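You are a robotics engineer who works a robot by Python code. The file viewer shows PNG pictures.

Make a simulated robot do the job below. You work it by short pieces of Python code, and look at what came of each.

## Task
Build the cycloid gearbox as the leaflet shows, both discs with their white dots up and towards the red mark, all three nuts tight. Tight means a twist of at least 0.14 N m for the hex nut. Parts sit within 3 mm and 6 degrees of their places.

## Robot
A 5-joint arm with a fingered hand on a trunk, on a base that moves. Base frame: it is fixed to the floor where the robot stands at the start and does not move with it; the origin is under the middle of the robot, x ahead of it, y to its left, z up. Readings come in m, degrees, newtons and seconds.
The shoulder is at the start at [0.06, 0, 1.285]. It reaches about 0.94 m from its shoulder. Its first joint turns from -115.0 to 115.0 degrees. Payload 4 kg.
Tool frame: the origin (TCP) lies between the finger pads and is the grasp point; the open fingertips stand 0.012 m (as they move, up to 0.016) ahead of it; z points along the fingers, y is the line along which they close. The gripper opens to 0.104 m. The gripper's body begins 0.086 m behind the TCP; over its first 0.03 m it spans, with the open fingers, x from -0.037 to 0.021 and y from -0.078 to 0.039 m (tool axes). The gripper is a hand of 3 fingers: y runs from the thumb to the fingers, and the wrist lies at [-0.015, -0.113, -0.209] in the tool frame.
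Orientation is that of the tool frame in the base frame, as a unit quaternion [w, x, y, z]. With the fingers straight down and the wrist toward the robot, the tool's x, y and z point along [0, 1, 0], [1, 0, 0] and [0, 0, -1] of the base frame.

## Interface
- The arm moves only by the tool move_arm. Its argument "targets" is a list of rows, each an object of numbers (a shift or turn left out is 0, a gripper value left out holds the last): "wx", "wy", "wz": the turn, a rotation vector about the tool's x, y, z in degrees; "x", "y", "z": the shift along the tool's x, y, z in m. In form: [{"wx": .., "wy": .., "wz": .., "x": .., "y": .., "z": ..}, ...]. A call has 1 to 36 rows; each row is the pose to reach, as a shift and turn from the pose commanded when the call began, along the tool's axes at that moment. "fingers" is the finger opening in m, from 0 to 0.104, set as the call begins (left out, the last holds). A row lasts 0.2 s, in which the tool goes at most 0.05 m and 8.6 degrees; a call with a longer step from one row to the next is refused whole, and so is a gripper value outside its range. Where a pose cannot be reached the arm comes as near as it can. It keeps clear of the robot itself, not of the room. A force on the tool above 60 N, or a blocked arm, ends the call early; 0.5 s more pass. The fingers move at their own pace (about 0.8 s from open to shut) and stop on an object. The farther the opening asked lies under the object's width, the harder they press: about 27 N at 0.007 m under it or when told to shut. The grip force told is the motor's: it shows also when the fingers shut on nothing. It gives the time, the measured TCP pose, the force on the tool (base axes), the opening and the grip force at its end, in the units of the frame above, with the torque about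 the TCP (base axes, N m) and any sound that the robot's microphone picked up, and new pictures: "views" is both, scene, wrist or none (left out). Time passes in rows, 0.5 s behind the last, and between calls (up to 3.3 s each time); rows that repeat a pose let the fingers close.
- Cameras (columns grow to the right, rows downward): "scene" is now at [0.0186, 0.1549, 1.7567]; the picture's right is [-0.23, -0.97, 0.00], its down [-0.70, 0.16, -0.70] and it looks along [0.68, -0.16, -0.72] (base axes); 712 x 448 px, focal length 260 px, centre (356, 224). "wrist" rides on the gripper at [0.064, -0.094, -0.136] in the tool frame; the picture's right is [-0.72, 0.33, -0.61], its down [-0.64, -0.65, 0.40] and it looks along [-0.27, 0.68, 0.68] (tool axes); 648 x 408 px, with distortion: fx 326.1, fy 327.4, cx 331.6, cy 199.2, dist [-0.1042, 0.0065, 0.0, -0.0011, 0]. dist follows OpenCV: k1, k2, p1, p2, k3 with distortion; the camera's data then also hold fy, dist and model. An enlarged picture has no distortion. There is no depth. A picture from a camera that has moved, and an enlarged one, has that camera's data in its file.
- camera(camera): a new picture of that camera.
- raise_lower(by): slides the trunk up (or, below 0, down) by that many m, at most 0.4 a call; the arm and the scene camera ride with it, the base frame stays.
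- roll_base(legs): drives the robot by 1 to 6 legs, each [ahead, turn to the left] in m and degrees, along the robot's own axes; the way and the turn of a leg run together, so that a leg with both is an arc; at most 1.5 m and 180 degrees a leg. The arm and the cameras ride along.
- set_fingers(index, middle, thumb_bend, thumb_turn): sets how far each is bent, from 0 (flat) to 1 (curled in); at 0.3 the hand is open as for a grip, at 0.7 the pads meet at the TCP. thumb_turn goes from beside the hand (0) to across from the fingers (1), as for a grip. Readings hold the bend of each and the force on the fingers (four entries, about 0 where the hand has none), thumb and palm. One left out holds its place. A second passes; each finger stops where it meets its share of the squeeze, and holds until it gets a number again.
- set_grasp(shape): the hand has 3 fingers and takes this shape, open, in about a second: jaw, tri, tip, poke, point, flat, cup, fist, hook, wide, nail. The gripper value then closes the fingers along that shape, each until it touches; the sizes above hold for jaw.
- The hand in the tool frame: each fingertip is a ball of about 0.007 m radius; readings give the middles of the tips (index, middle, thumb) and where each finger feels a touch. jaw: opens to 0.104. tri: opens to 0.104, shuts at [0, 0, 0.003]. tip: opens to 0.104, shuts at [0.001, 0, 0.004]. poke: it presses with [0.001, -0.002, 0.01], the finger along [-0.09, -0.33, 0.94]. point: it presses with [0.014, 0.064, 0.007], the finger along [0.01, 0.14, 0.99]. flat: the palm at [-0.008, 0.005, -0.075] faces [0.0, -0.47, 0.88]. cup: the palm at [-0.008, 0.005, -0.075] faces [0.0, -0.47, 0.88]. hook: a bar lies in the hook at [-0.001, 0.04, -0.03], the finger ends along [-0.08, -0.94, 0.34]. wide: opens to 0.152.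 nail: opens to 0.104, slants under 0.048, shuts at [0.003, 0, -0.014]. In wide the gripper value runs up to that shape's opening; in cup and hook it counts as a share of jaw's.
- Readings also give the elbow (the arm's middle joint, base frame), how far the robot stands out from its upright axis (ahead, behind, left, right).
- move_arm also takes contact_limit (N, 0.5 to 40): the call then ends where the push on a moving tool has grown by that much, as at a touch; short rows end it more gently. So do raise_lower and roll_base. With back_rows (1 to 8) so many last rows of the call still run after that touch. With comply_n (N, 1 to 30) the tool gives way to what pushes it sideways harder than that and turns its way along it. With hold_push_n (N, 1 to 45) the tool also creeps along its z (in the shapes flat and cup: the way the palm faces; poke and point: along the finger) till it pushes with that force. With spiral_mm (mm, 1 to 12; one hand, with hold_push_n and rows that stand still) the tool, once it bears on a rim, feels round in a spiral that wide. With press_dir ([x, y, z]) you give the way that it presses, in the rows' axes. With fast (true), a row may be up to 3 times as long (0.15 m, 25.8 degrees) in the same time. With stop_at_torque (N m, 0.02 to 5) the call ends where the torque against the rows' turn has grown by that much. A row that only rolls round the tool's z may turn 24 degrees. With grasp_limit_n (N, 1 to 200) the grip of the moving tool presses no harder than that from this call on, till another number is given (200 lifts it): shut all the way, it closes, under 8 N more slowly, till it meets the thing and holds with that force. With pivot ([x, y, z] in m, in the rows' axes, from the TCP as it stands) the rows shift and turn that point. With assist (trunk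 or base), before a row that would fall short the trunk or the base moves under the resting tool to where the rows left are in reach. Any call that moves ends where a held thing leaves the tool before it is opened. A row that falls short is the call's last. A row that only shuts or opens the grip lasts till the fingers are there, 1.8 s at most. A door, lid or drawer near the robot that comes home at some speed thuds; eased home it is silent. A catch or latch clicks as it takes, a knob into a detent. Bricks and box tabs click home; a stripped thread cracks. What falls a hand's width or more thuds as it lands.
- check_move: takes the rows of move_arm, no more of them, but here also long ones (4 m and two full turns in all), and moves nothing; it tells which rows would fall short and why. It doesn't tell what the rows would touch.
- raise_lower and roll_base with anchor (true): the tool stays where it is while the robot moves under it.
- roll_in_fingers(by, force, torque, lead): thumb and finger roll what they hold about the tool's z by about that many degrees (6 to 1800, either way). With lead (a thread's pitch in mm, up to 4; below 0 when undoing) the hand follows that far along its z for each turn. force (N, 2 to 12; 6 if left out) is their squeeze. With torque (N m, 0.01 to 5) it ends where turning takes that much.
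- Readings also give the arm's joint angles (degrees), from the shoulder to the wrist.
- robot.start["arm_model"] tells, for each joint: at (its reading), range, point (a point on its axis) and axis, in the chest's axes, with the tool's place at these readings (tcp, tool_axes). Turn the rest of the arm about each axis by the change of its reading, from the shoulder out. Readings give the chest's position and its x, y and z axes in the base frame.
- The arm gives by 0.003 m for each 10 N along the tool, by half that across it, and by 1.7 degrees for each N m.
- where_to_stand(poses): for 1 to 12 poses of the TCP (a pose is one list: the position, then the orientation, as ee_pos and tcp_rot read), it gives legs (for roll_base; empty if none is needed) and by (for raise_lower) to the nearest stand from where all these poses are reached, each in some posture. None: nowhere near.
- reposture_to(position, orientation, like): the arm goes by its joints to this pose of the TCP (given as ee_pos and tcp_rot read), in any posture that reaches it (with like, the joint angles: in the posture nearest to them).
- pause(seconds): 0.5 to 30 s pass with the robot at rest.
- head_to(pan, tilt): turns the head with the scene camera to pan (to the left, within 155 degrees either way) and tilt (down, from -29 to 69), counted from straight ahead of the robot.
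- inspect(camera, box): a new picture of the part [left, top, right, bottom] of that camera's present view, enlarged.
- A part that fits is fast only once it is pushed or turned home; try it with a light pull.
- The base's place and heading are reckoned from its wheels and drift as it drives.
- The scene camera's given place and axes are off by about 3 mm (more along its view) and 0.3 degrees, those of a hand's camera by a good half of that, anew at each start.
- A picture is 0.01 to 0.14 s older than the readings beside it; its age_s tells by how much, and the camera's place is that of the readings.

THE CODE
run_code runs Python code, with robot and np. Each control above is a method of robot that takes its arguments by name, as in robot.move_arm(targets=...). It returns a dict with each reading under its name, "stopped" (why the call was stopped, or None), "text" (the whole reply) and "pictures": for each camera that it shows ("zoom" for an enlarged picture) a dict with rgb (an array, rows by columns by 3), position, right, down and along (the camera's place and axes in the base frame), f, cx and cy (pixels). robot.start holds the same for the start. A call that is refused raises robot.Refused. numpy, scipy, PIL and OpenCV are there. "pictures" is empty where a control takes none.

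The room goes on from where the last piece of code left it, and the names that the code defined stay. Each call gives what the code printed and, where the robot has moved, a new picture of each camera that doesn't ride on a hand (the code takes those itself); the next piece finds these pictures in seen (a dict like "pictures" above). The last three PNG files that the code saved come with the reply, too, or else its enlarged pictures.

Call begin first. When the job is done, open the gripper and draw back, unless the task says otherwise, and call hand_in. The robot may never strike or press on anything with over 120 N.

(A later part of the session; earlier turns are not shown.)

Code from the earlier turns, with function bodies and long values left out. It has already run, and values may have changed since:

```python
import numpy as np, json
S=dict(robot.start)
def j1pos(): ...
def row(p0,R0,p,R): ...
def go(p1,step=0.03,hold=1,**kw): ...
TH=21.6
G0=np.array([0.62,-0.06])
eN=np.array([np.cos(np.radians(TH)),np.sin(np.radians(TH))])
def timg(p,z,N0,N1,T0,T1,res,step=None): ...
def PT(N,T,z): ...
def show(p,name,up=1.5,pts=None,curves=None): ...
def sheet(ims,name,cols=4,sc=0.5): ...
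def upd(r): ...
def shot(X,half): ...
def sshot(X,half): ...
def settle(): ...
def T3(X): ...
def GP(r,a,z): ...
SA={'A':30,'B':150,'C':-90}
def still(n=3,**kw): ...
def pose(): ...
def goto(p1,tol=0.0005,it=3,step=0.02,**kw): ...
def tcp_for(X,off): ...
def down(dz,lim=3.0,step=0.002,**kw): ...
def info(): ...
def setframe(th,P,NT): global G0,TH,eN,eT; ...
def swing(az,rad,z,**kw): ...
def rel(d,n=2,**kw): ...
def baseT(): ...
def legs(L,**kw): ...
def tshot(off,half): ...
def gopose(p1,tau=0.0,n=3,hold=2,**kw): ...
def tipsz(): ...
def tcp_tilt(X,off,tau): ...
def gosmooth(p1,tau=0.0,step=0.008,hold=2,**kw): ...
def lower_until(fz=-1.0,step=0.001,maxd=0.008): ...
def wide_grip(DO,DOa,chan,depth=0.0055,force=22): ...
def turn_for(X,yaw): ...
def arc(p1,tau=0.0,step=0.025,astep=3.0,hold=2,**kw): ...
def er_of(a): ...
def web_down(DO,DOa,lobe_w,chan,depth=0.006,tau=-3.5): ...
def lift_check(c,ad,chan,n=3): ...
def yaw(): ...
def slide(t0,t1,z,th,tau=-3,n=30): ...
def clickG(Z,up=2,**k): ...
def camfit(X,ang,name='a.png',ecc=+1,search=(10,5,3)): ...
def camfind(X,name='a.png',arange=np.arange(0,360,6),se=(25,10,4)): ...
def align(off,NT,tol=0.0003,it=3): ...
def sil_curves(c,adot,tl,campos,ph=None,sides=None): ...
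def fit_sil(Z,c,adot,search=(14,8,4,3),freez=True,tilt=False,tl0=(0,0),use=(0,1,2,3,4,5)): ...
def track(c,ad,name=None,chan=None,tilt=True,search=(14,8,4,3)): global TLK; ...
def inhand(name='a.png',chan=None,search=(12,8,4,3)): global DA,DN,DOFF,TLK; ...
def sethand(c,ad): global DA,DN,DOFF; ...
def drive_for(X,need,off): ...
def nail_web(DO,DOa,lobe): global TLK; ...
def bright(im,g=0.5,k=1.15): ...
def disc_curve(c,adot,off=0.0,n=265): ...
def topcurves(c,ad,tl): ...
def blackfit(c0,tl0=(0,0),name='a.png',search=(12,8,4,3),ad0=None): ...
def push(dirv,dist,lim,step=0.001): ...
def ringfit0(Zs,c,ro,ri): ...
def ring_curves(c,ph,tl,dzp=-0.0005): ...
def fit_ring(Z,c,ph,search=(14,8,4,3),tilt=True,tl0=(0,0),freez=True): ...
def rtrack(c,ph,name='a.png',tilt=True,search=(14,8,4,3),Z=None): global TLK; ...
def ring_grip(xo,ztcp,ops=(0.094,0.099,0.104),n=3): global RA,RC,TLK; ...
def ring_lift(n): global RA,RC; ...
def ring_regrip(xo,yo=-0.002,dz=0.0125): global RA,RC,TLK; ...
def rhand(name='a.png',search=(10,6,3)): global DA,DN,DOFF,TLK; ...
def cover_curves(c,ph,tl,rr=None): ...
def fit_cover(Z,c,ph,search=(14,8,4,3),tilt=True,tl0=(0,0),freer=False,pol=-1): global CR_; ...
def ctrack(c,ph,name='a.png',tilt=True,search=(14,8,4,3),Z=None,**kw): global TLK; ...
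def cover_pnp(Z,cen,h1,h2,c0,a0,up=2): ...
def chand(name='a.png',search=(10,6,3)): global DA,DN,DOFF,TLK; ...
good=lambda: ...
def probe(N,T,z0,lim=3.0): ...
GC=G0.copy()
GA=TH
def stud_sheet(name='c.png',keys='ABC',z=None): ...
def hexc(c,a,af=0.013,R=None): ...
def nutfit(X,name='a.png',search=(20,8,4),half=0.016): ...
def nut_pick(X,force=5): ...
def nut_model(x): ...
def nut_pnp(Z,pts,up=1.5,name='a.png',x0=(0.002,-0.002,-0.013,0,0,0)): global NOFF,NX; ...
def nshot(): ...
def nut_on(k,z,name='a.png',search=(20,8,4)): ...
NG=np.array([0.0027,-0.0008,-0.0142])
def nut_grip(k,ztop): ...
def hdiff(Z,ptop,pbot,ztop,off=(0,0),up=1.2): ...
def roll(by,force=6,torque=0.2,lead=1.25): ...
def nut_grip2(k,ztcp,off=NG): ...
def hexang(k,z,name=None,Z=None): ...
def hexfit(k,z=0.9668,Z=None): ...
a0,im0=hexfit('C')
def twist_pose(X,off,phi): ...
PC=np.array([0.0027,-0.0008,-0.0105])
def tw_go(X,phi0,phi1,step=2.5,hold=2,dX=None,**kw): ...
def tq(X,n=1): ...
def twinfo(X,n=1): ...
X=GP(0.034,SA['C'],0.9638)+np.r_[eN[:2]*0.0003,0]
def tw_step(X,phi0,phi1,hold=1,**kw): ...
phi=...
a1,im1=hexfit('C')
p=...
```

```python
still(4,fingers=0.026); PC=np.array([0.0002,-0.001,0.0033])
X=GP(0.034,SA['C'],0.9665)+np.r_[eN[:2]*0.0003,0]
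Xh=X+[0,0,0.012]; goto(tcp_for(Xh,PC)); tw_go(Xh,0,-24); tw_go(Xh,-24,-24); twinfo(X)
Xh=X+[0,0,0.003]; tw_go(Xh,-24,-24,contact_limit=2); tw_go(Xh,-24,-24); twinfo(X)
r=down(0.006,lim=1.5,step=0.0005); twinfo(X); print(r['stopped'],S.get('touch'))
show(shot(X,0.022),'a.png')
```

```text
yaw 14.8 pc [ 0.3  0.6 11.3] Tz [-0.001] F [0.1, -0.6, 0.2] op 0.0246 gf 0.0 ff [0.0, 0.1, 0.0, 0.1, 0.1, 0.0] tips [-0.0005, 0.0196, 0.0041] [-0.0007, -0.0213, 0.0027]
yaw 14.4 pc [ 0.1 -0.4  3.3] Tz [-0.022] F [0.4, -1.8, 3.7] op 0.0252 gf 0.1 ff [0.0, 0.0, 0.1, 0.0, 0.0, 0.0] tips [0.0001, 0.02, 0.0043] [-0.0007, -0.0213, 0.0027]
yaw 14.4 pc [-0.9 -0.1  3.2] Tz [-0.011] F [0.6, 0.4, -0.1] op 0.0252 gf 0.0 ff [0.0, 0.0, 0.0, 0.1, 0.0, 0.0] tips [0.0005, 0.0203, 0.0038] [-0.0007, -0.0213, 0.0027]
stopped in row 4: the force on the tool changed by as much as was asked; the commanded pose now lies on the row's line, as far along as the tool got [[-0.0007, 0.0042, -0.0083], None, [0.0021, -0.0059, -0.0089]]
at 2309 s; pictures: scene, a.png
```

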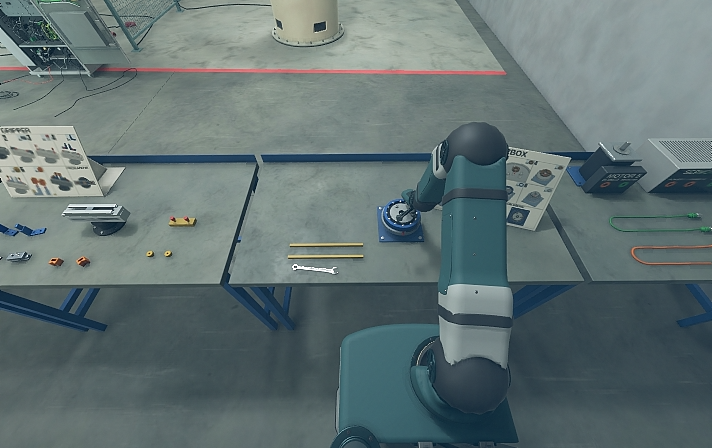

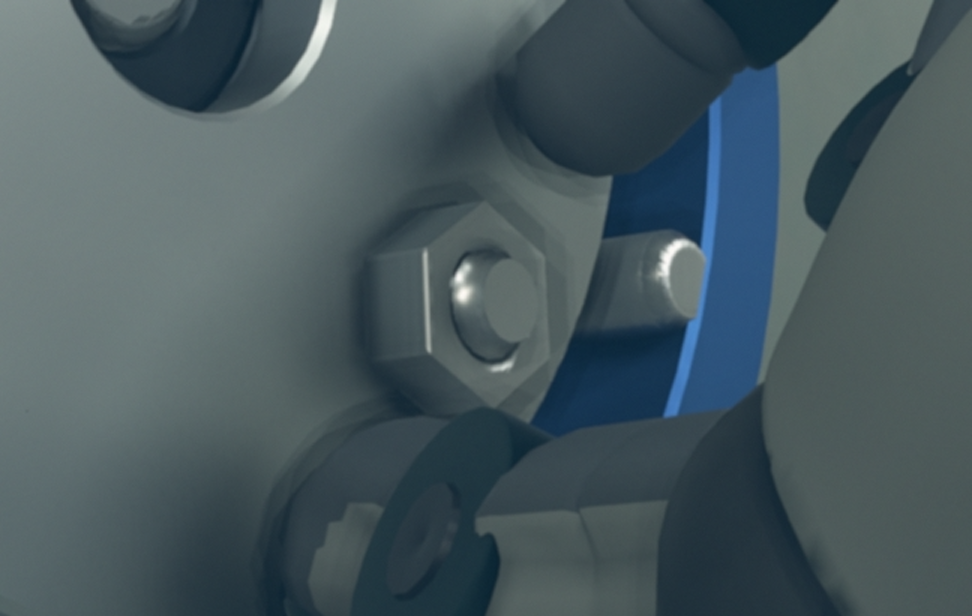

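```python
upd(robot.pause(seconds=1.5)); print(S['mean force']); twinfo(X)
for i in range(5):
    r=rel([0,0,0],1) if False else None
    p,R=pose(); d_=R.T@np.array([0,0,-0.001]); upd(robot.move_arm(targets=[dict(x=float(d_[0]),y=float(d_[1]),z=float(d_[2]))]*4)); upd(robot.pause(seconds=1.0)); print(S['mean force'],S['torque']); twinfo(X)
    if S['mean force'][2]>2: break
print(S['text']); show(shot(X,0.05),'a.png'); show(sshot(X,0.1),'b.png')
```

```text
[0.1, -0.29, 0.53]
yaw 14.4 pc [ 0.2 -0.2  3.8] Tz [-0.001] F [0.5, -0.3, -1.5] op 0.0252 gf 0.1 ff [0.0, 0.0, 0.0, 0.0, 0.0, 0.0] tips [0.0005, 0.0203, 0.0038] [-0.0007, -0.0213, 0.0027]
[1.06, -1.8, 5.09] [0.0, -0.09, -0.09]
yaw 14.4 pc [ 0.2 -0.5  2.5] Tz [-0.092] F [1.9, -1.6, 5.1] op 0.0252 gf 0.0 ff [0.0, 0.1, 0.0, 0.0, 0.0, 0.0] tips [0.0006, 0.0216, 0.0039] [-0.0007, -0.0213, 0.0027]
clock: 2312.8
ee_pos: [-0.1161, -0.2628, 0.9719]
tcp_rot: [0.109, 0.536, 0.834, -0.068]
wrist_force: [1.9, -1.6, 5.1]
mean force: [1.06, -1.8, 5.09]
torque: [0.0, -0.09, -0.09]
opening: 0.0252
grasp_force: 0.0
shape: tip
bend: [0.59, 0.93, 0.6, 1.0]
finger forces: [0.0, 0.1, 0.0, 0.0, 0.0, 0.0]
fingertips: [[0.0006, 0.0216, 0.0039], [-0.0086, -0.0045, -0.0471], [-0.0007, -0.0213, 0.0027]]
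joint angles: [4.2, 52.9, 0.0, 104.9, 0.0, -17.4, -23.6]
elbow: [-0.403, -0.292, 1.4941]
trunk travel left (down, up): [-0.83, 0.16]
robot x, y, heading: [-0.7544, -0.3323, 10.0]
stands out: [0.683, 0.286, 0.326, 0.326]
chest position: [-0.7556, -0.3321, 1.3172]
chest axes: [[0.9845, 0.1751, 0.0003], [-0.1751, 0.9845, 0.0002], [-0.0003, -0.0002, 1.0]]
head pan, tilt: [0.0, 54.9]
stops so far: 1
at 2313 s; pictures: scene, a.png, b.png
```

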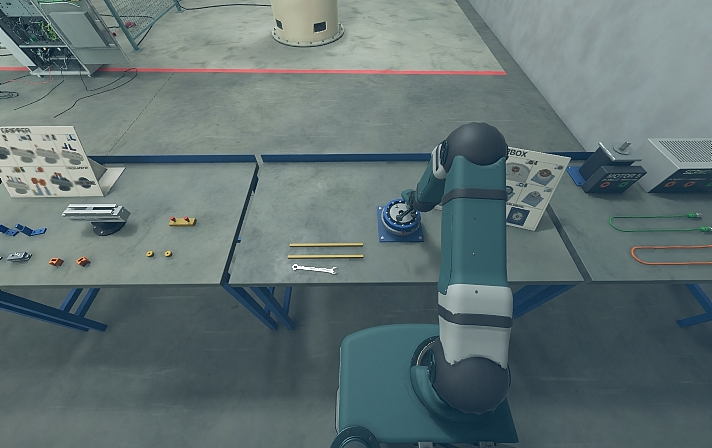

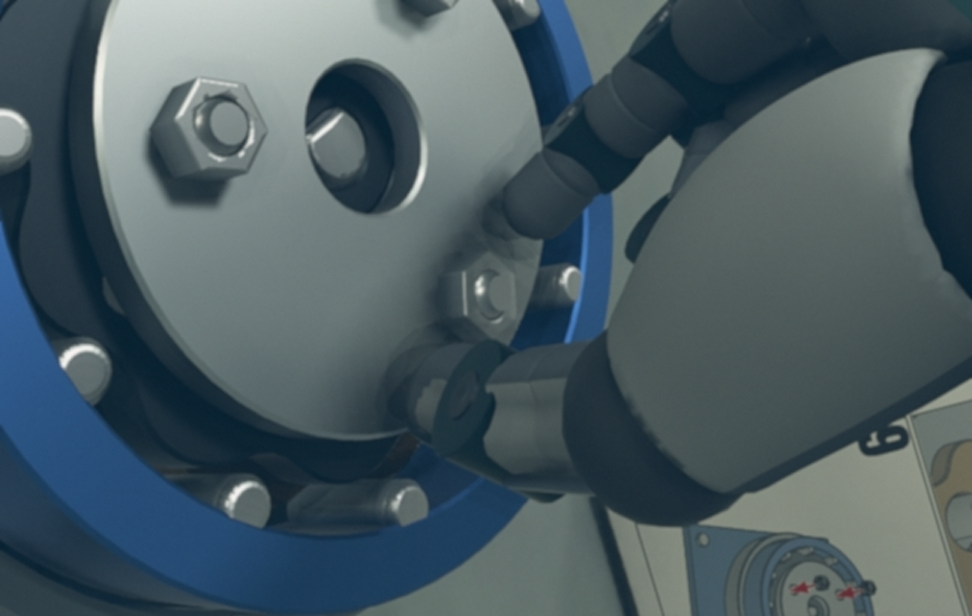

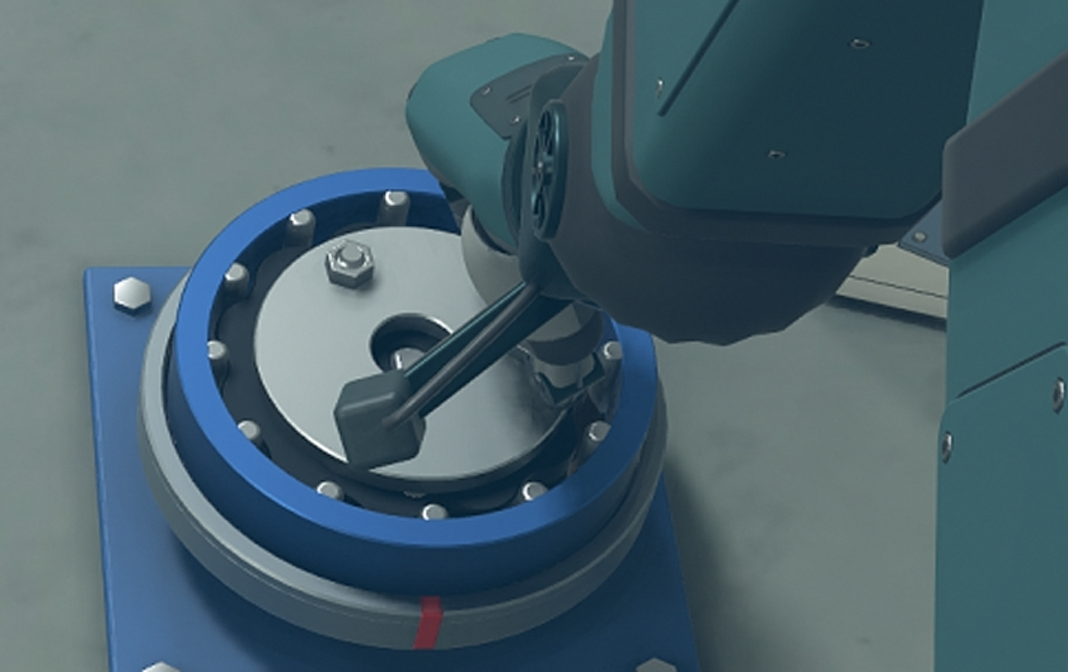

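```python
import time
tw_go(X+[0,0,0.03],-24,-24); tw_go(X+[0,0,0.03],-24,0); p,R=pose(); arc(np.r_[p[:2],1.02]); upd(robot.set_grasp(shape='nail'))
arc(PT(-0.2,0.30,1.0)); info()
show(sshot(PT(0.06,-0.36,0.97),0.13),'a.png')
Z=shot(PT(-0.2,0.335,0.883),0.1); show(Z,'b.png')
im=timg(Z,0.883,-0.26,-0.14,0.23,0.45,0.0002); sheet([im],'c.png',cols=1,sc=1)
```

```text
t2323 TCP [-0.1996  0.2988  0.9984] yawT 35.57 tilt [-0.09 -0.12] F [0.1, 0.1, -0.1] T [-0.02, 0.0, 0.0] op 0.0915 gf 0.0 ff [0.1, 0.0, 0.0, 0.0, 0.0, 0.0] | stops so far: 1
at 2324 s; pictures: scene, a.png, b.png, c.png
```

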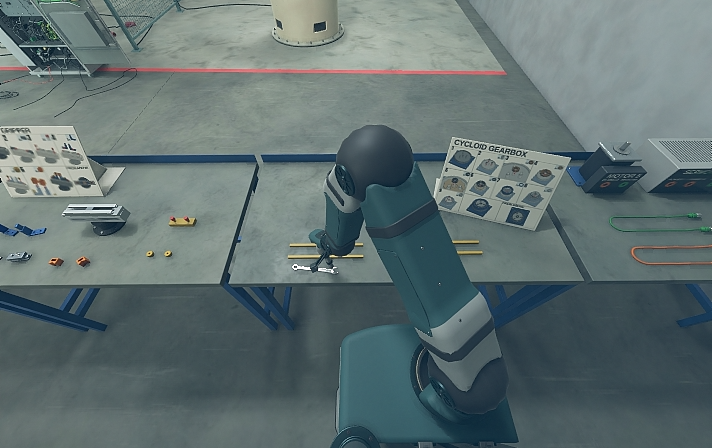

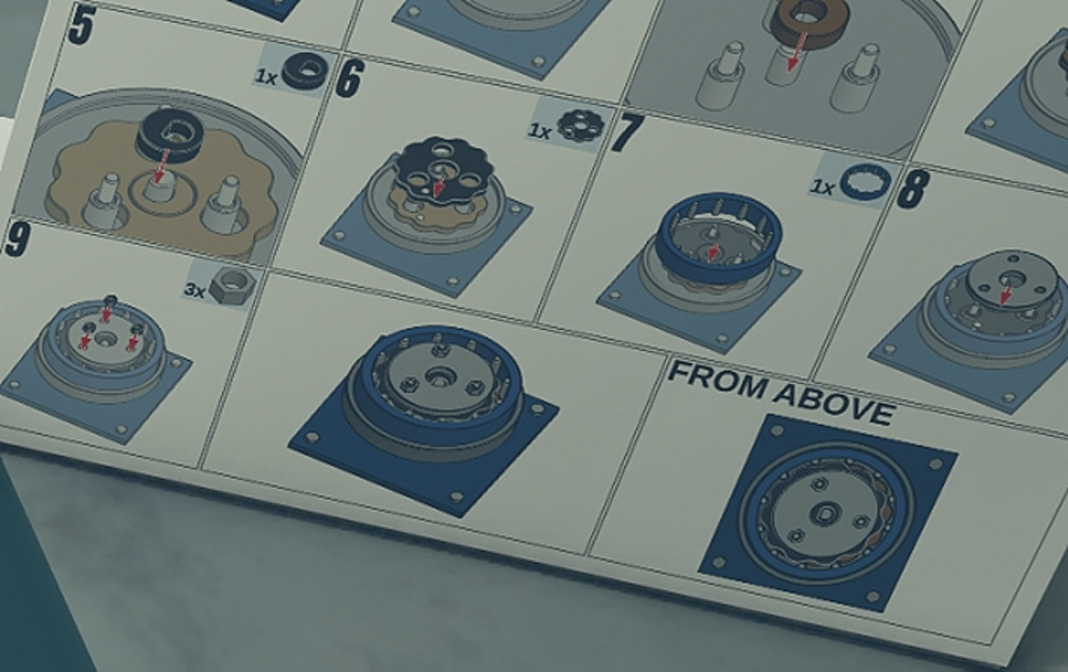

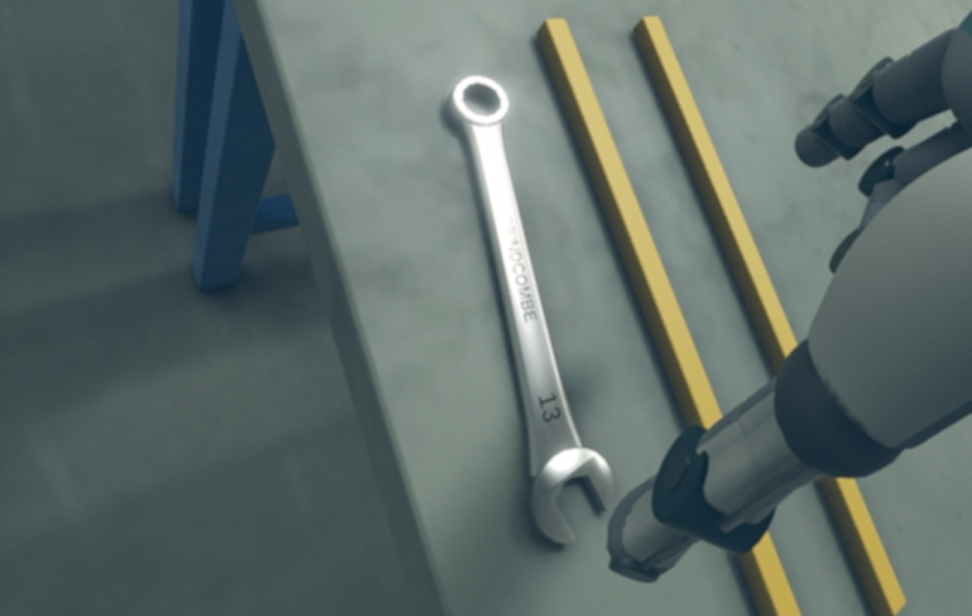

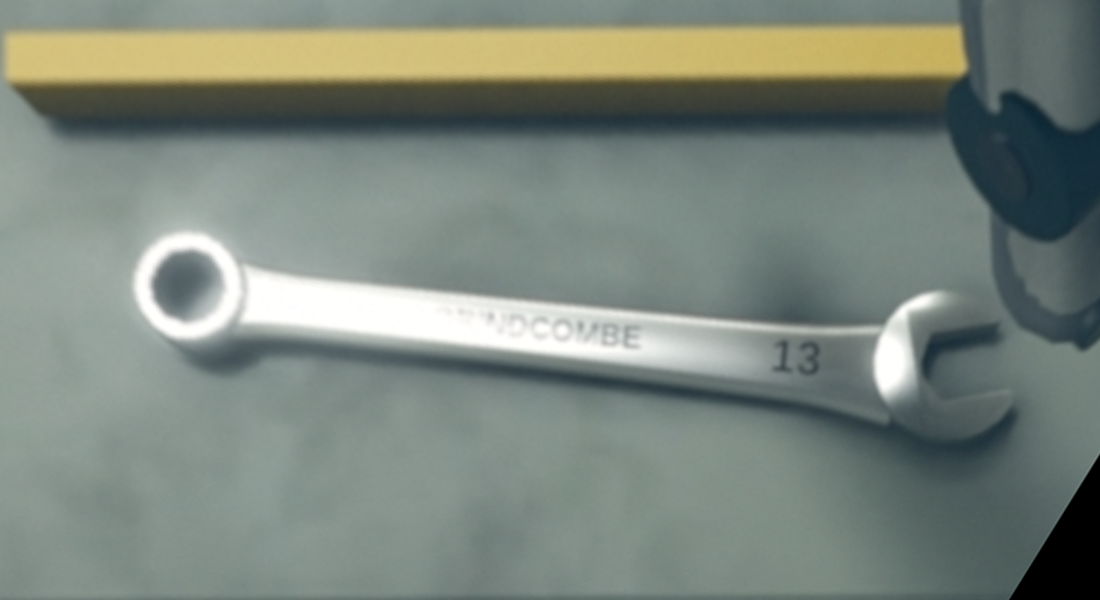

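```python
still(4,fingers=0.036,grasp_limit_n=12); arc(tcp_for(GP(0.034,SA['B'],1.0),NG)); nut_grip2('B',0.9535)
still(4,fingers=0.036); b0,im0=hexfit('B'); show(shot(GP(0.034,SA['B'],0.964),0.016),'a.png')
nut_grip2('B',0.9533); r=roll(360,force=6,torque=None,lead=None)
still(4,fingers=0.036); b1,im1=hexfit('B'); sheet([im0,im1],'c.png',cols=2,sc=1); show(shot(GP(0.034,SA['B'],0.964),0.016),'b.png')
```

```text
aligned [-0.03    0.0162  0.9707]
aligned [-0.0296  0.017   0.9674]
t2340 TCP [-0.029   0.0143  0.9532] yawT -1.25 tilt [ 0.05 -0.2 ] F [0.7, 0.4, 0.6] T [0.06, -0.01, 0.03] op 0.0239 gf 0.0 ff [0.1, 0.0, 0.0, 0.0, 0.0, 0.0] | stops so far: 1
   hex B angle -4.8 centre mm 0.99 -0.68
aligned [-0.0294  0.0173  0.971 ]
aligned [-0.0291  0.0171  0.9678]
t2351 TCP [-0.0283  0.0144  0.9536] yawT -1.25 tilt [0.06 0.4 ] F [-0.2, -0.5, 0.3] T [-0.02, 0.0, 0.01] op 0.0244 gf 0.1 ff [0.0, 0.1, 0.0, 0.0, 0.1, 0.2] | stops so far: 1
t2370 TCP [-0.0278  0.014   0.9538] yawT -1.26 tilt [0.06 0.4 ] F [-0.1, -0.1, 0.9] T [0.02, 0.03, -0.02] op 0.0143 gf 0.0 ff [0.1, 0.0, 0.0, 0.1, 0.0, 0.0] | stops so far: 1
fingers rolled: 342.0
strokes: 8
stopped: it turns too hard, or the strokes slip, at about 0.14 N m
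  dt 19.2 {'stopped': 'it turns too hard, or the strokes slip, at about 0.14 N m', 'fingers rolled': 342.0, 'strokes': 8}
   hex B angle -16.7 centre mm 0.42 -0.23
at 2372 s; pictures: scene, a.png, c.png, b.png
```

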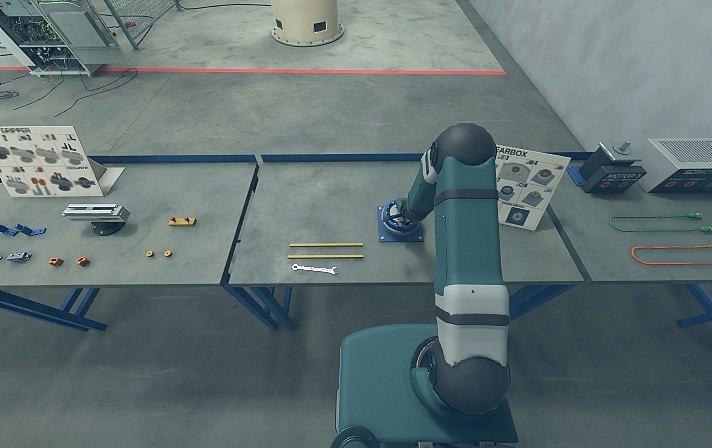

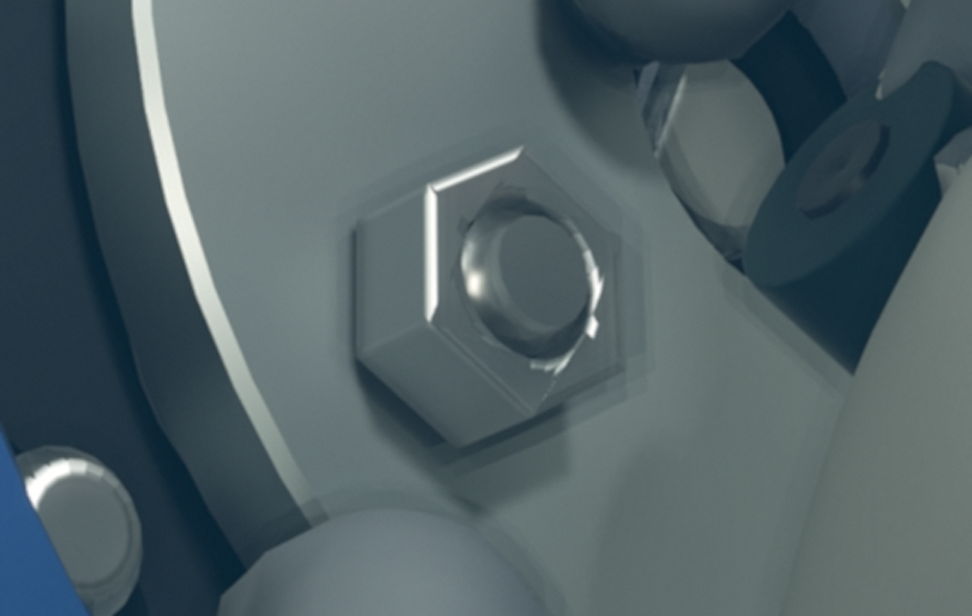

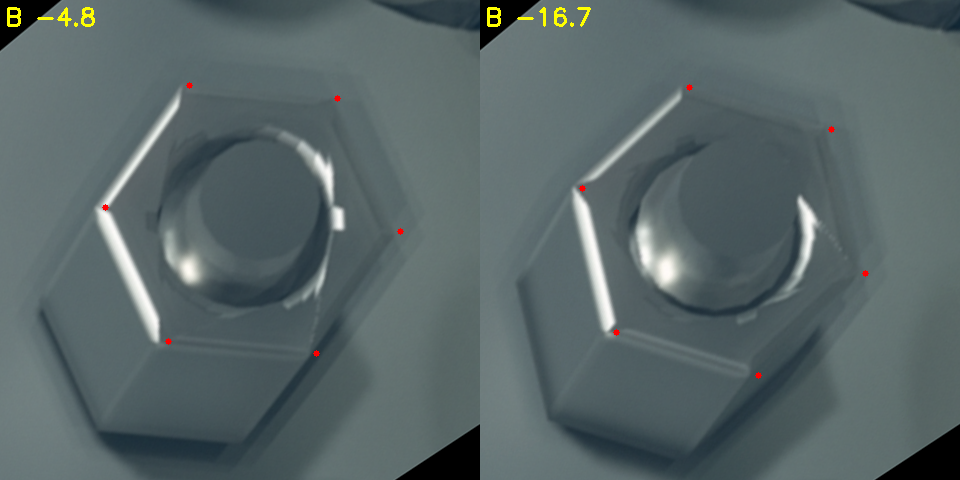

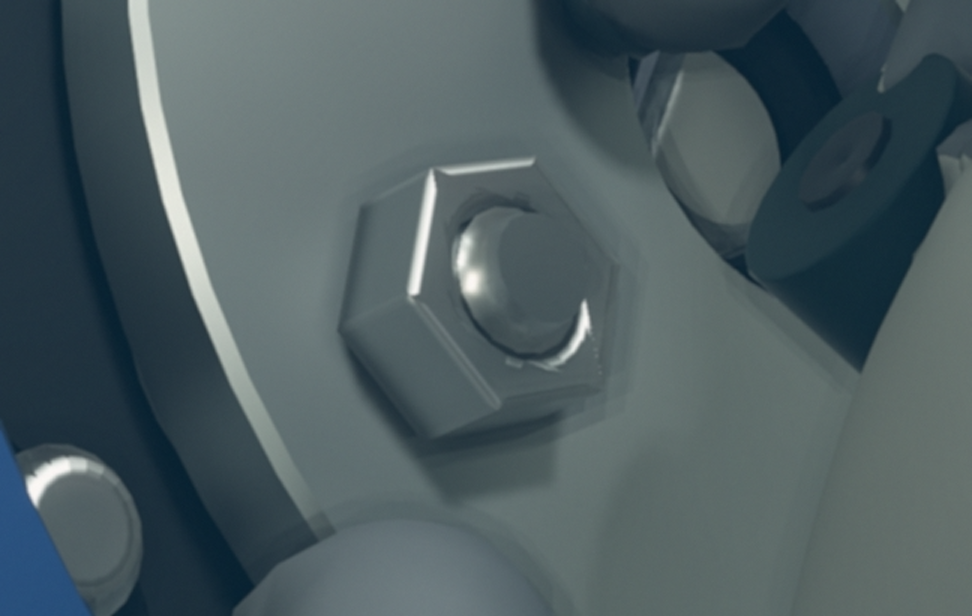

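```python
nut_grip2('B',0.9533); r=roll(120,force=12,torque=None,lead=None)
still(4,fingers=0.036); b2,im0=hexfit('B')
p,R=pose(); go(p+[0,0,0.02]); goto(tcp_for(GP(0.034,SA['A'],0.988),NG)); nut_grip2('A',0.9535); still(4,fingers=0.036); a0,im1=hexfit('A')
nut_grip2('A',0.9533); r=roll(120,force=12,torque=None,lead=None)
still(4,fingers=0.036); a1,im2=hexfit('A'); sheet([im0,im1,im2],'c.png',cols=3,sc=0.8)
```

```text
aligned [-0.029   0.0171  0.9714]
aligned [-0.0294  0.0167  0.9661]
t2380 TCP [-0.0287  0.014   0.9519] yawT -1.25 tilt [ 0.02 -0.1 ] F [-0.1, -0.6, 0.2] T [-0.01, -0.01, 0.0] op 0.0252 gf 0.0 ff [0.1, 0.1, 0.0, 0.1, 0.0, 0.0] | stops so far: 1
t2388 TCP [-0.0281  0.014   0.9538] yawT -1.25 tilt [ 0.02 -0.04] F [0.9, -0.6, 0.5] T [-0.01, -0.01, 0.03] op 0.0156 gf 0.1 ff [0.0, 0.1, 0.0, 0.0, 0.1, 0.1] | stops so far: 1
fingers rolled: 75.0
strokes: 2
stopped: it turns too hard, or the strokes slip, at about 0.20 N m
  dt 7.6 {'stopped': 'it turns too hard, or the strokes slip, at about 0.20 N m', 'fingers rolled': 75.0, 'strokes': 2}
   hex B angle 13.1 centre mm 0.66 -0.23
aligned [0.0297 0.0182 0.9724]
aligned [0.0307 0.0167 0.9681]
t2404 TCP [0.0314 0.014  0.9539] yawT -0.99 tilt [-0.06 -0.04] F [-0.4, -0.1, 0.5] T [0.03, -0.03, -0.03] op 0.0245 gf 0.1 ff [0.0, 0.1, 0.1, 0.0, 0.0, 0.0] | stops so far: 1
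   hex A angle -22.4 centre mm 0.34 -0.09
aligned [0.0292 0.0161 0.971 ]
aligned [0.0289 0.0155 0.967 ]
t2415 TCP [0.0296 0.0128 0.9528] yawT -1.36 tilt [ 0.18 -0.  ] F [-0.2, 0.2, 0.8] T [0.01, 0.03, 0.01] op 0.0236 gf 0.0 ff [0.0, 0.1, 0.1, 0.1, 0.1, 0.0] | stops so far: 1
t2423 TCP [0.0297 0.0125 0.953 ] yawT -1.35 tilt [0.1  0.02] F [-0.5, -0.3, 0.8] T [-0.02, 0.01, -0.02] op 0.0165 gf 0.0 ff [0.0, 0.0, 0.0, 0.0, 0.0, 0.0] | stops so far: 1
fingers rolled: 65.0
strokes: 2
stopped: it turns too hard, or the strokes slip, at about 0.19 N m
  dt 7.5 {'stopped': 'it turns too hard, or the strokes slip, at about 0.19 N m', 'fingers rolled': 65.0, 'strokes': 2}
   hex A angle 8.2 centre mm 0.32 -0.13
at 2424 s; pictures: scene, c.png
```

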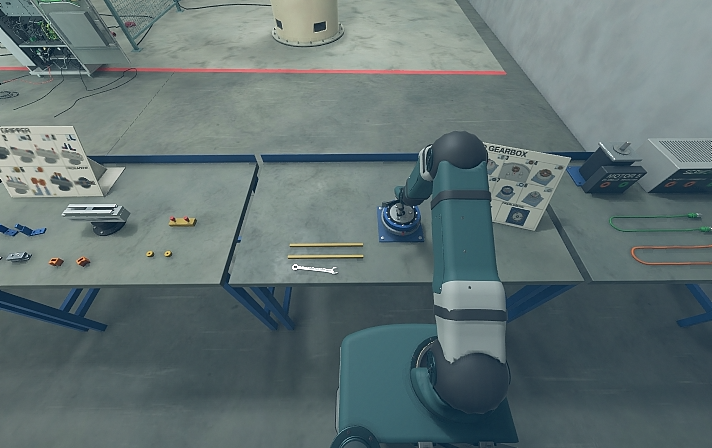

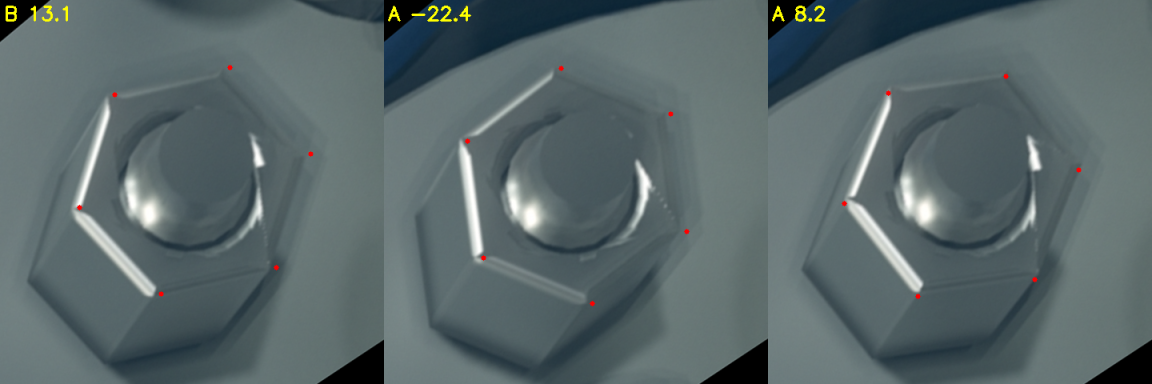

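```python
HEX={'A':[(-22.4,0.10),(-51.8,0.19)],'B':[(-16.7,0.14),(-46.9,0.20)],'C':[(-26.2,0.09),(-30,0.12),(-37.9,None)]}
import re
def tighten(k,force=12,torque=None,z=0.9531):
    nut_grip2(k,z); r=roll(120,force=force,torque=torque,lead=None)
    still(4,fingers=0.036); a,im=hexfit(k); last=HEX[k][-1][0]; a=last+((a-last+45)%60-45)
    m=re.search(r'about ([0-9.]+) N m',r['text']); HEX[k].append((round(a,1),float(m.group(1)) if m else None)); print(k,HEX[k]); return im
ims=[tighten('A')]
p,R=pose(); go(p+[0,0,0.02]); goto(tcp_for(GP(0.034,SA['C'],0.988),NG)); ims+=[tighten('C'),tighten('C')]
sheet(ims,'c.png',cols=3,sc=0.8)
```

```text
aligned [0.0297 0.0171 0.9713]
aligned [0.0296 0.0171 0.9677]
t2430 TCP [0.0303 0.0144 0.9535] yawT -1.35 tilt [ 0.22 -0.01] F [0.0, -0.2, 0.1] T [0.01, -0.01, 0.04] op 0.0234 gf 0.0 ff [0.1, 0.1, 0.0, 0.1, 0.1, 0.0] | stops so far: 1
t2437 TCP [0.0305 0.0141 0.9529] yawT -1.04 tilt [-0.05  0.2 ] F [0.4, 0.8, 0.9] T [-0.01, -0.01, 0.02] op 0.0156 gf 0.1 ff [0.0, 0.0, 0.0, 0.0, 0.0, 0.0] | stops so far: 1
fingers rolled: 67.0
strokes: 2
stopped: it turns too hard, or the strokes slip, at about 0.14 N m
  dt 7.6 {'stopped': 'it turns too hard, or the strokes slip, at about 0.14 N m', 'fingers rolled': 67.0, 'strokes': 2}
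   hex A angle 5.8 centre mm -0.46 0.21
A [(-22.4, 0.1), (-51.8, 0.19), (np.float64(-54.2), 0.14)]
aligned [-1.00e-04 -3.37e-02  9.72e-01]
aligned [-1.000e-04 -3.390e-02  9.667e-01]
t2450 TCP [ 5.000e-04 -3.670e-02  9.525e-01] yawT -5.90 tilt [-0.11  0.27] F [-0.1, -0.5, 1.5] T [0.03, -0.02, -0.01] op 0.0231 gf 0.0 ff [0.1, 0.0, 0.0, 0.0, 0.0, 0.1] | stops so far: 1
t2463 TCP [ 6.000e-04 -3.620e-02  9.523e-01] yawT -5.83 tilt [-0.08  0.25] F [-0.3, 0.7, 0.4] T [-0.01, -0.01, -0.01] op 0.0164 gf 0.0 ff [0.1, 0.1, 0.1, 0.0, 0.0, 0.0] | stops so far: 1
fingers rolled: 125.0
strokes: 5
  dt 13.4 {'stopped': None, 'fingers rolled': 125.0, 'strokes': 5}
   hex C angle 19.5 centre mm 0.34 -0.48
C [(-26.2, 0.09), (-30, 0.12), (-37.9, None), (np.float64(-40.5), None)]
aligned [-3.00e-04 -3.39e-02  9.71e-01]
aligned [ 0.0013 -0.0337  0.967 ]
t2474 TCP [ 0.0017 -0.0365  0.9528] yawT -5.87 tilt [-0.17 -0.25] F [0.0, -0.6, -0.7] T [0.04, -0.01, 0.02] op 0.0243 gf 0.0 ff [0.1, 0.1, 0.1, 0.0, 0.0, 0.0] | stops so far: 1
t2487 TCP [ 0.0014 -0.0367  0.9532] yawT -5.87 tilt [-0.17 -0.25] F [0.4, -0.1, -0.1] T [-0.01, 0.0, 0.01] op 0.0147 gf 0.1 ff [0.0, 0.0, 0.1, 0.0, 0.1, 0.0] | stops so far: 1
fingers rolled: 121.0
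strokes: 5
  dt 13.4 {'stopped': None, 'fingers rolled': 121.0, 'strokes': 5}
   hex C angle 14.3 centre mm 0.77 -0.11
C [(-26.2, 0.09), (-30, 0.12), (-37.9, None), (np.float64(-40.5), None), (np.float64(-45.7), None)]
at 2488 s; pictures: scene, c.png
```

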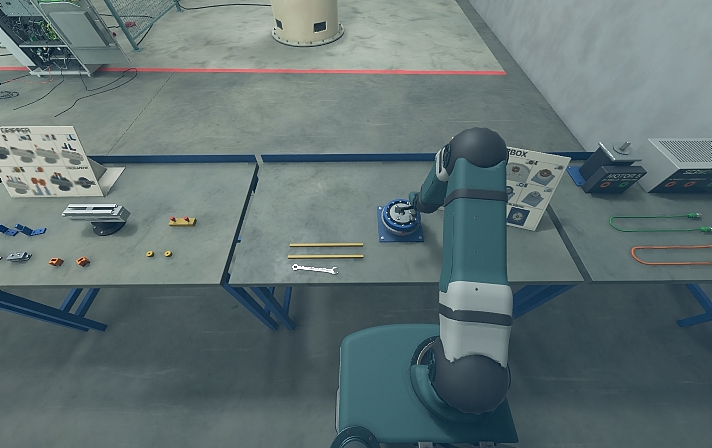

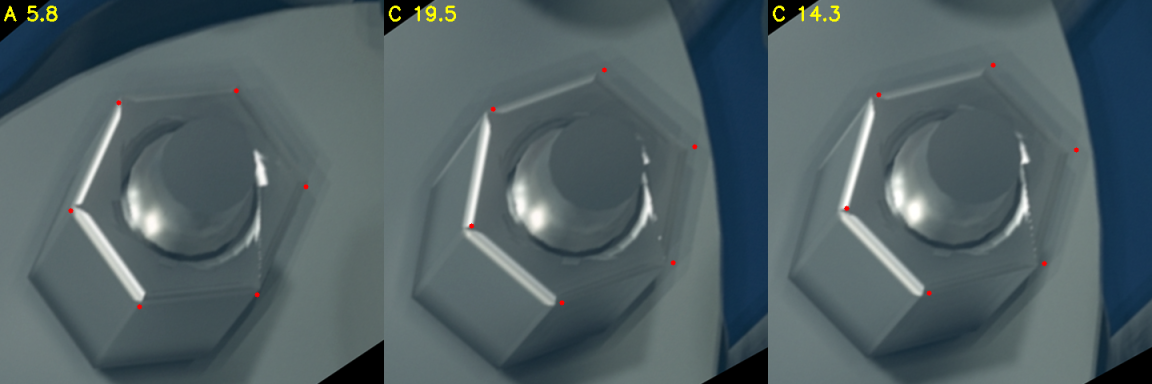

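```python
print(baseT(),T3(j1pos()))
```

```text
(array([-0.63953789,  0.00995748]), np.float64(-0.06869397644496189)) [-0.5795  0.0099  1.3163]
at 2488 s; pictures: none, as the robot has not moved
```

```python
p,R=pose(); go(p+[0,0,0.06]); still(4,fingers=0.09); arc(PT(-0.06,-0.09,1.03)); info()
c,ph=rtrack(PT(0.0004,-0.0006,0.9571),TH-0.6,'a.png',tilt=False)
arc(PT(-0.15,0.0,1.06)); swing(88,0.45,1.06); info()
r=legs([[0,-90]]); info(); print(baseT(),T3(j1pos()))
```

```text
t2493 TCP [-0.0586 -0.0898  1.0322] yawT -12.46 tilt [0.   0.06] F [0.5, 0.4, -0.1] T [0.0, -0.01, 0.02] op 0.0904 gf 0.1 ff [0.0, 0.0, 0.1, 0.1, 0.0, 0.0] | stops so far: 1
   ring [0.0994 0.0398 0.0746] [ 0.0017 -0.0013  0.9577] pins -0.49 0.41 tilt N,T 0.0 0.0
t2500 TCP [-0.5586  0.4612  1.0629] yawT 85.43 tilt [ 0.02 -0.12] F [1.2, 0.0, -0.5] T [-0.04, -0.02, 0.02] op 0.0904 gf 0.0 ff [0.0, 0.0, 0.1, 0.0, 0.0, 0.1] | stops so far: 1
legs [[0, -90]] odo [-0.6392  0.0099] -92.21 cmd [-0.64    0.0102] -90.07 None
t2504 TCP [-0.1891 -0.069   1.0619] yawT -4.54 tilt [ 0.11 -0.1 ] F [-0.3, 0.5, 0.1] T [0.0, 0.01, 0.02] op 0.0904 gf 0.1 ff [0.0, 0.1, 0.0, 0.0, 0.0, 0.0] | stops so far: 1
(array([-0.63999477,  0.01024254]), np.float64(-90.07433206514546)) [-0.6401 -0.0498  1.3163]
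at 2504 s; pictures: scene, a.png
```

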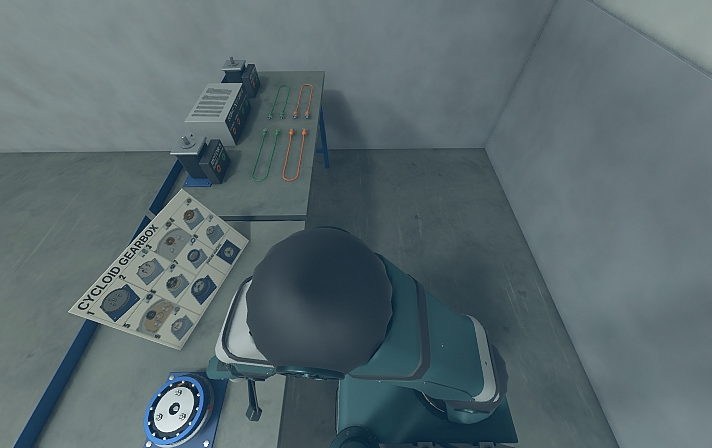

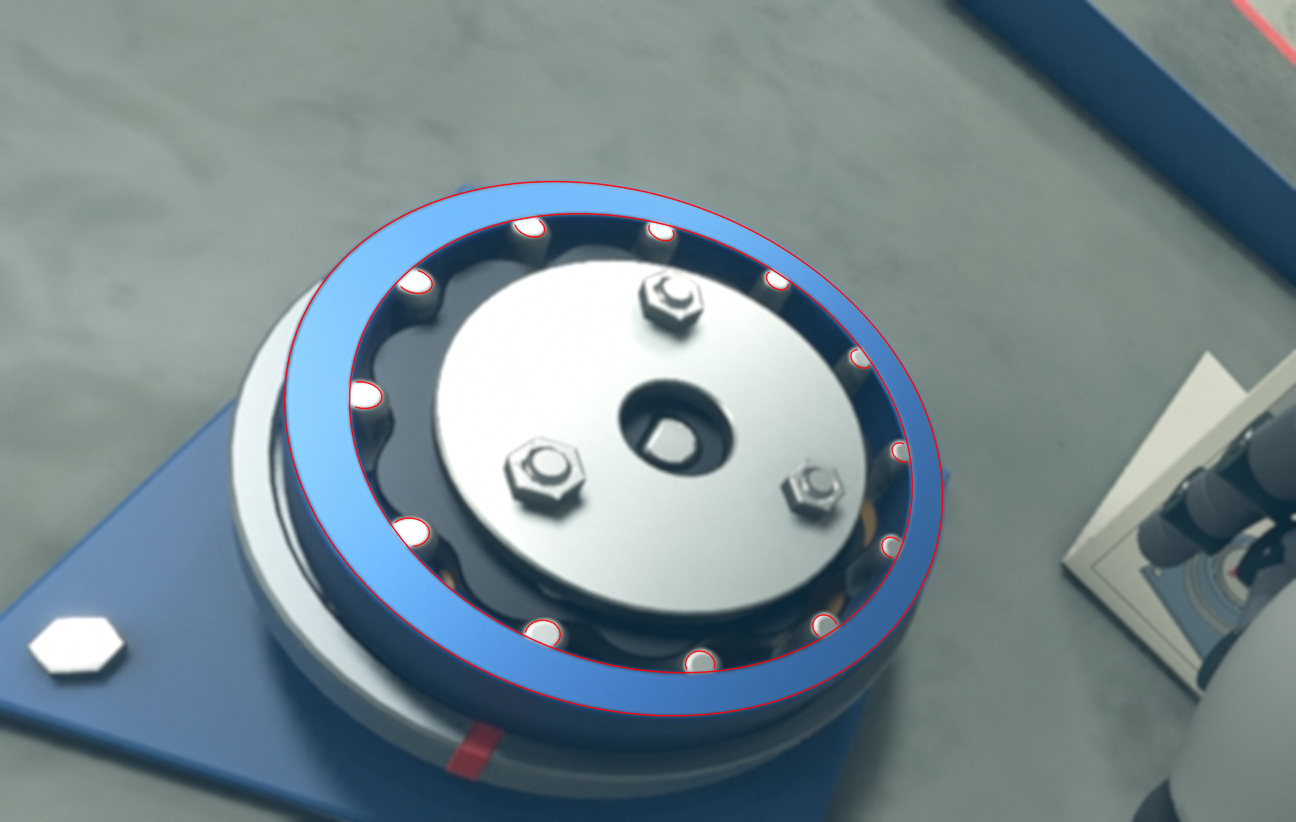

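```python
def reloc(name='a.png',Z=None,search=(40,25,14,8,4,3)):
    global GC,GA
    c,ph=rtrack(PT(0.0004,-0.0006,0.9571),TH-0.6,name,tilt=False,search=search,Z=Z)
    setframe(ph+0.58,c,(0.0004,-0.0006)); GC=G0.copy(); GA=TH; print('base',baseT(),'J1',T3(j1pos()))
arc(PT(-0.06,-0.07,1.04)); settle(); reloc()
```

```text
ring [0.0749 0.056  0.0838] [3.00e-04 2.10e-03 9.57e-01] pins -0.26 0.39 tilt N,T 0.0 0.0
base (array([-0.63975811,  0.01108394]), np.float64(-90.32203075433404)) J1 [-0.6401 -0.0489  1.3163]
at 2507 s; pictures: scene, a.png
```

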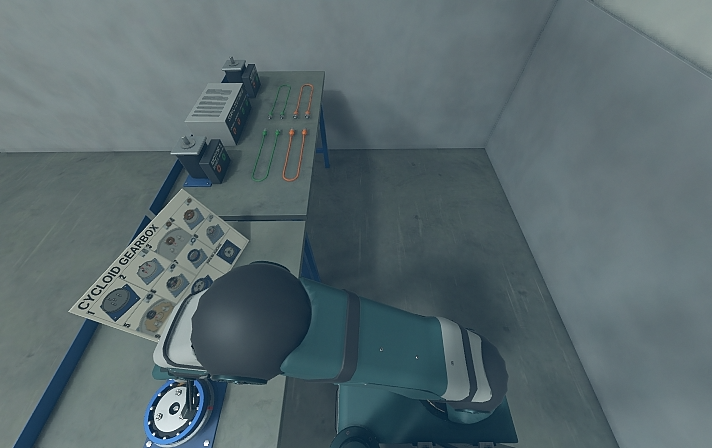

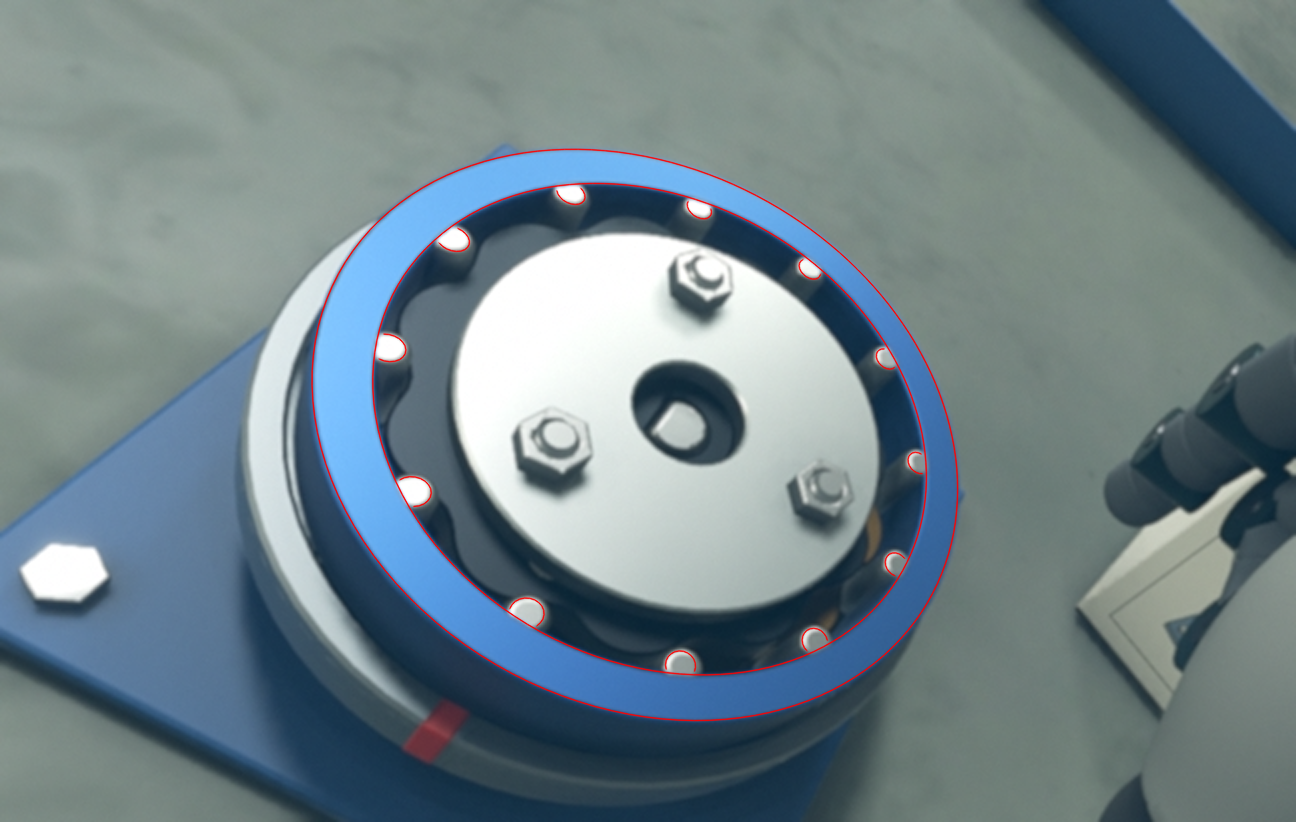

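```python
arc(PT(-0.2,-0.06,1.04)); r=upd(robot.head_to(pan=150,tilt=55)); show(r['pictures']['scene'],'a.png')
```

```text
at 2512 s; pictures: scene, a.png
```

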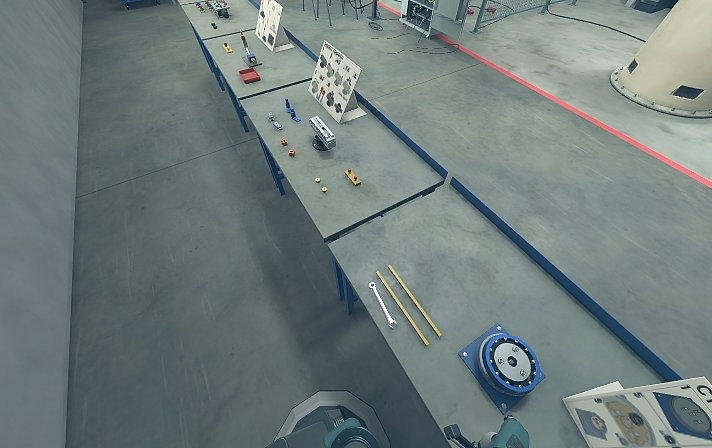

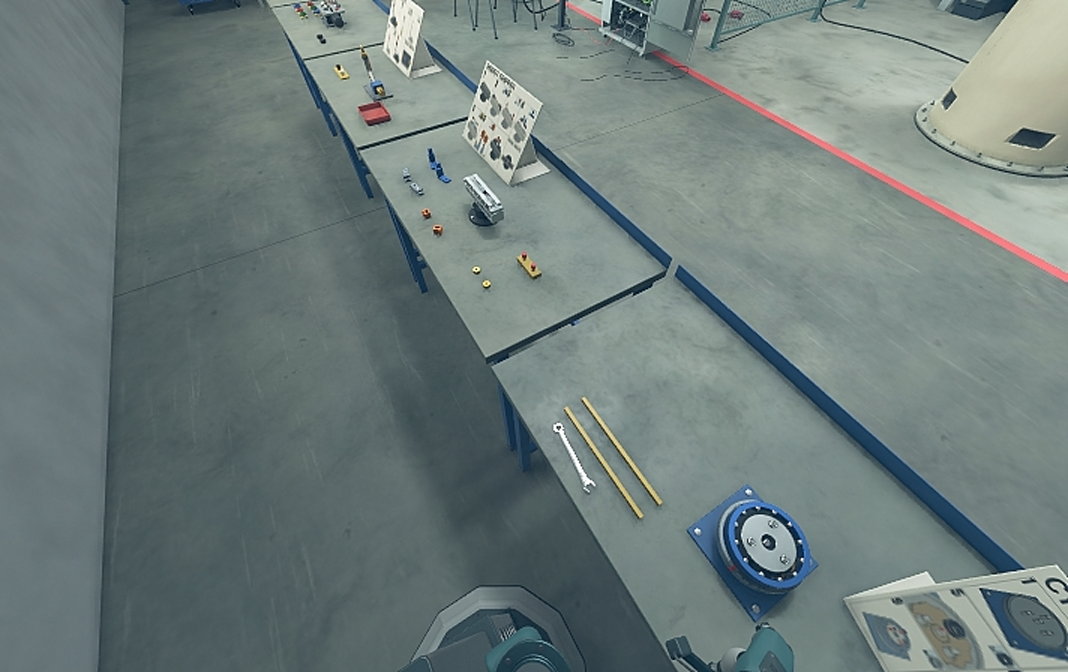

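```python
r=legs([[-0.407,0]]); upd(robot.head_to(pan=90,tilt=60)); print(T3(j1pos()))
still(4,fingers=0.024); arc(PT(-0.19,0.30,0.96)); settle(); info()
Z=shot(PT(-0.205,0.335,0.884),0.1); im=timg(Z,0.885,-0.26,-0.14,0.23,0.45,0.0002); sheet([im],'c.png',cols=1,sc=1)
arc(PT(-0.19,0.215,0.93)); settle(); Zj=shot(PT(-0.213,0.262,0.884),0.022); show(Zj,'a.png')
arc(PT(-0.19,0.36,0.94)); settle(); Zr=shot(PT(-0.197,0.41,0.884),0.022); show(Zr,'b.png')
```

```text
legs [[-0.407, 0.0]] odo [-0.6349  0.4155] -90.62 cmd [-0.6376  0.4181] -90.32 None
[-0.6389  0.3574  1.3166]
t2520 TCP [-0.1893  0.3006  0.9592] yawT -9.30 tilt [ 0.11 -0.1 ] F [0.1, -0.4, 0.6] T [0.01, 0.01, -0.01] op 0.0248 gf 0.0 ff [0.0, 0.0, 0.0, 0.0, 0.0, 0.0] | stops so far: 1
at 2525 s; pictures: scene, c.png, a.png, b.png
```

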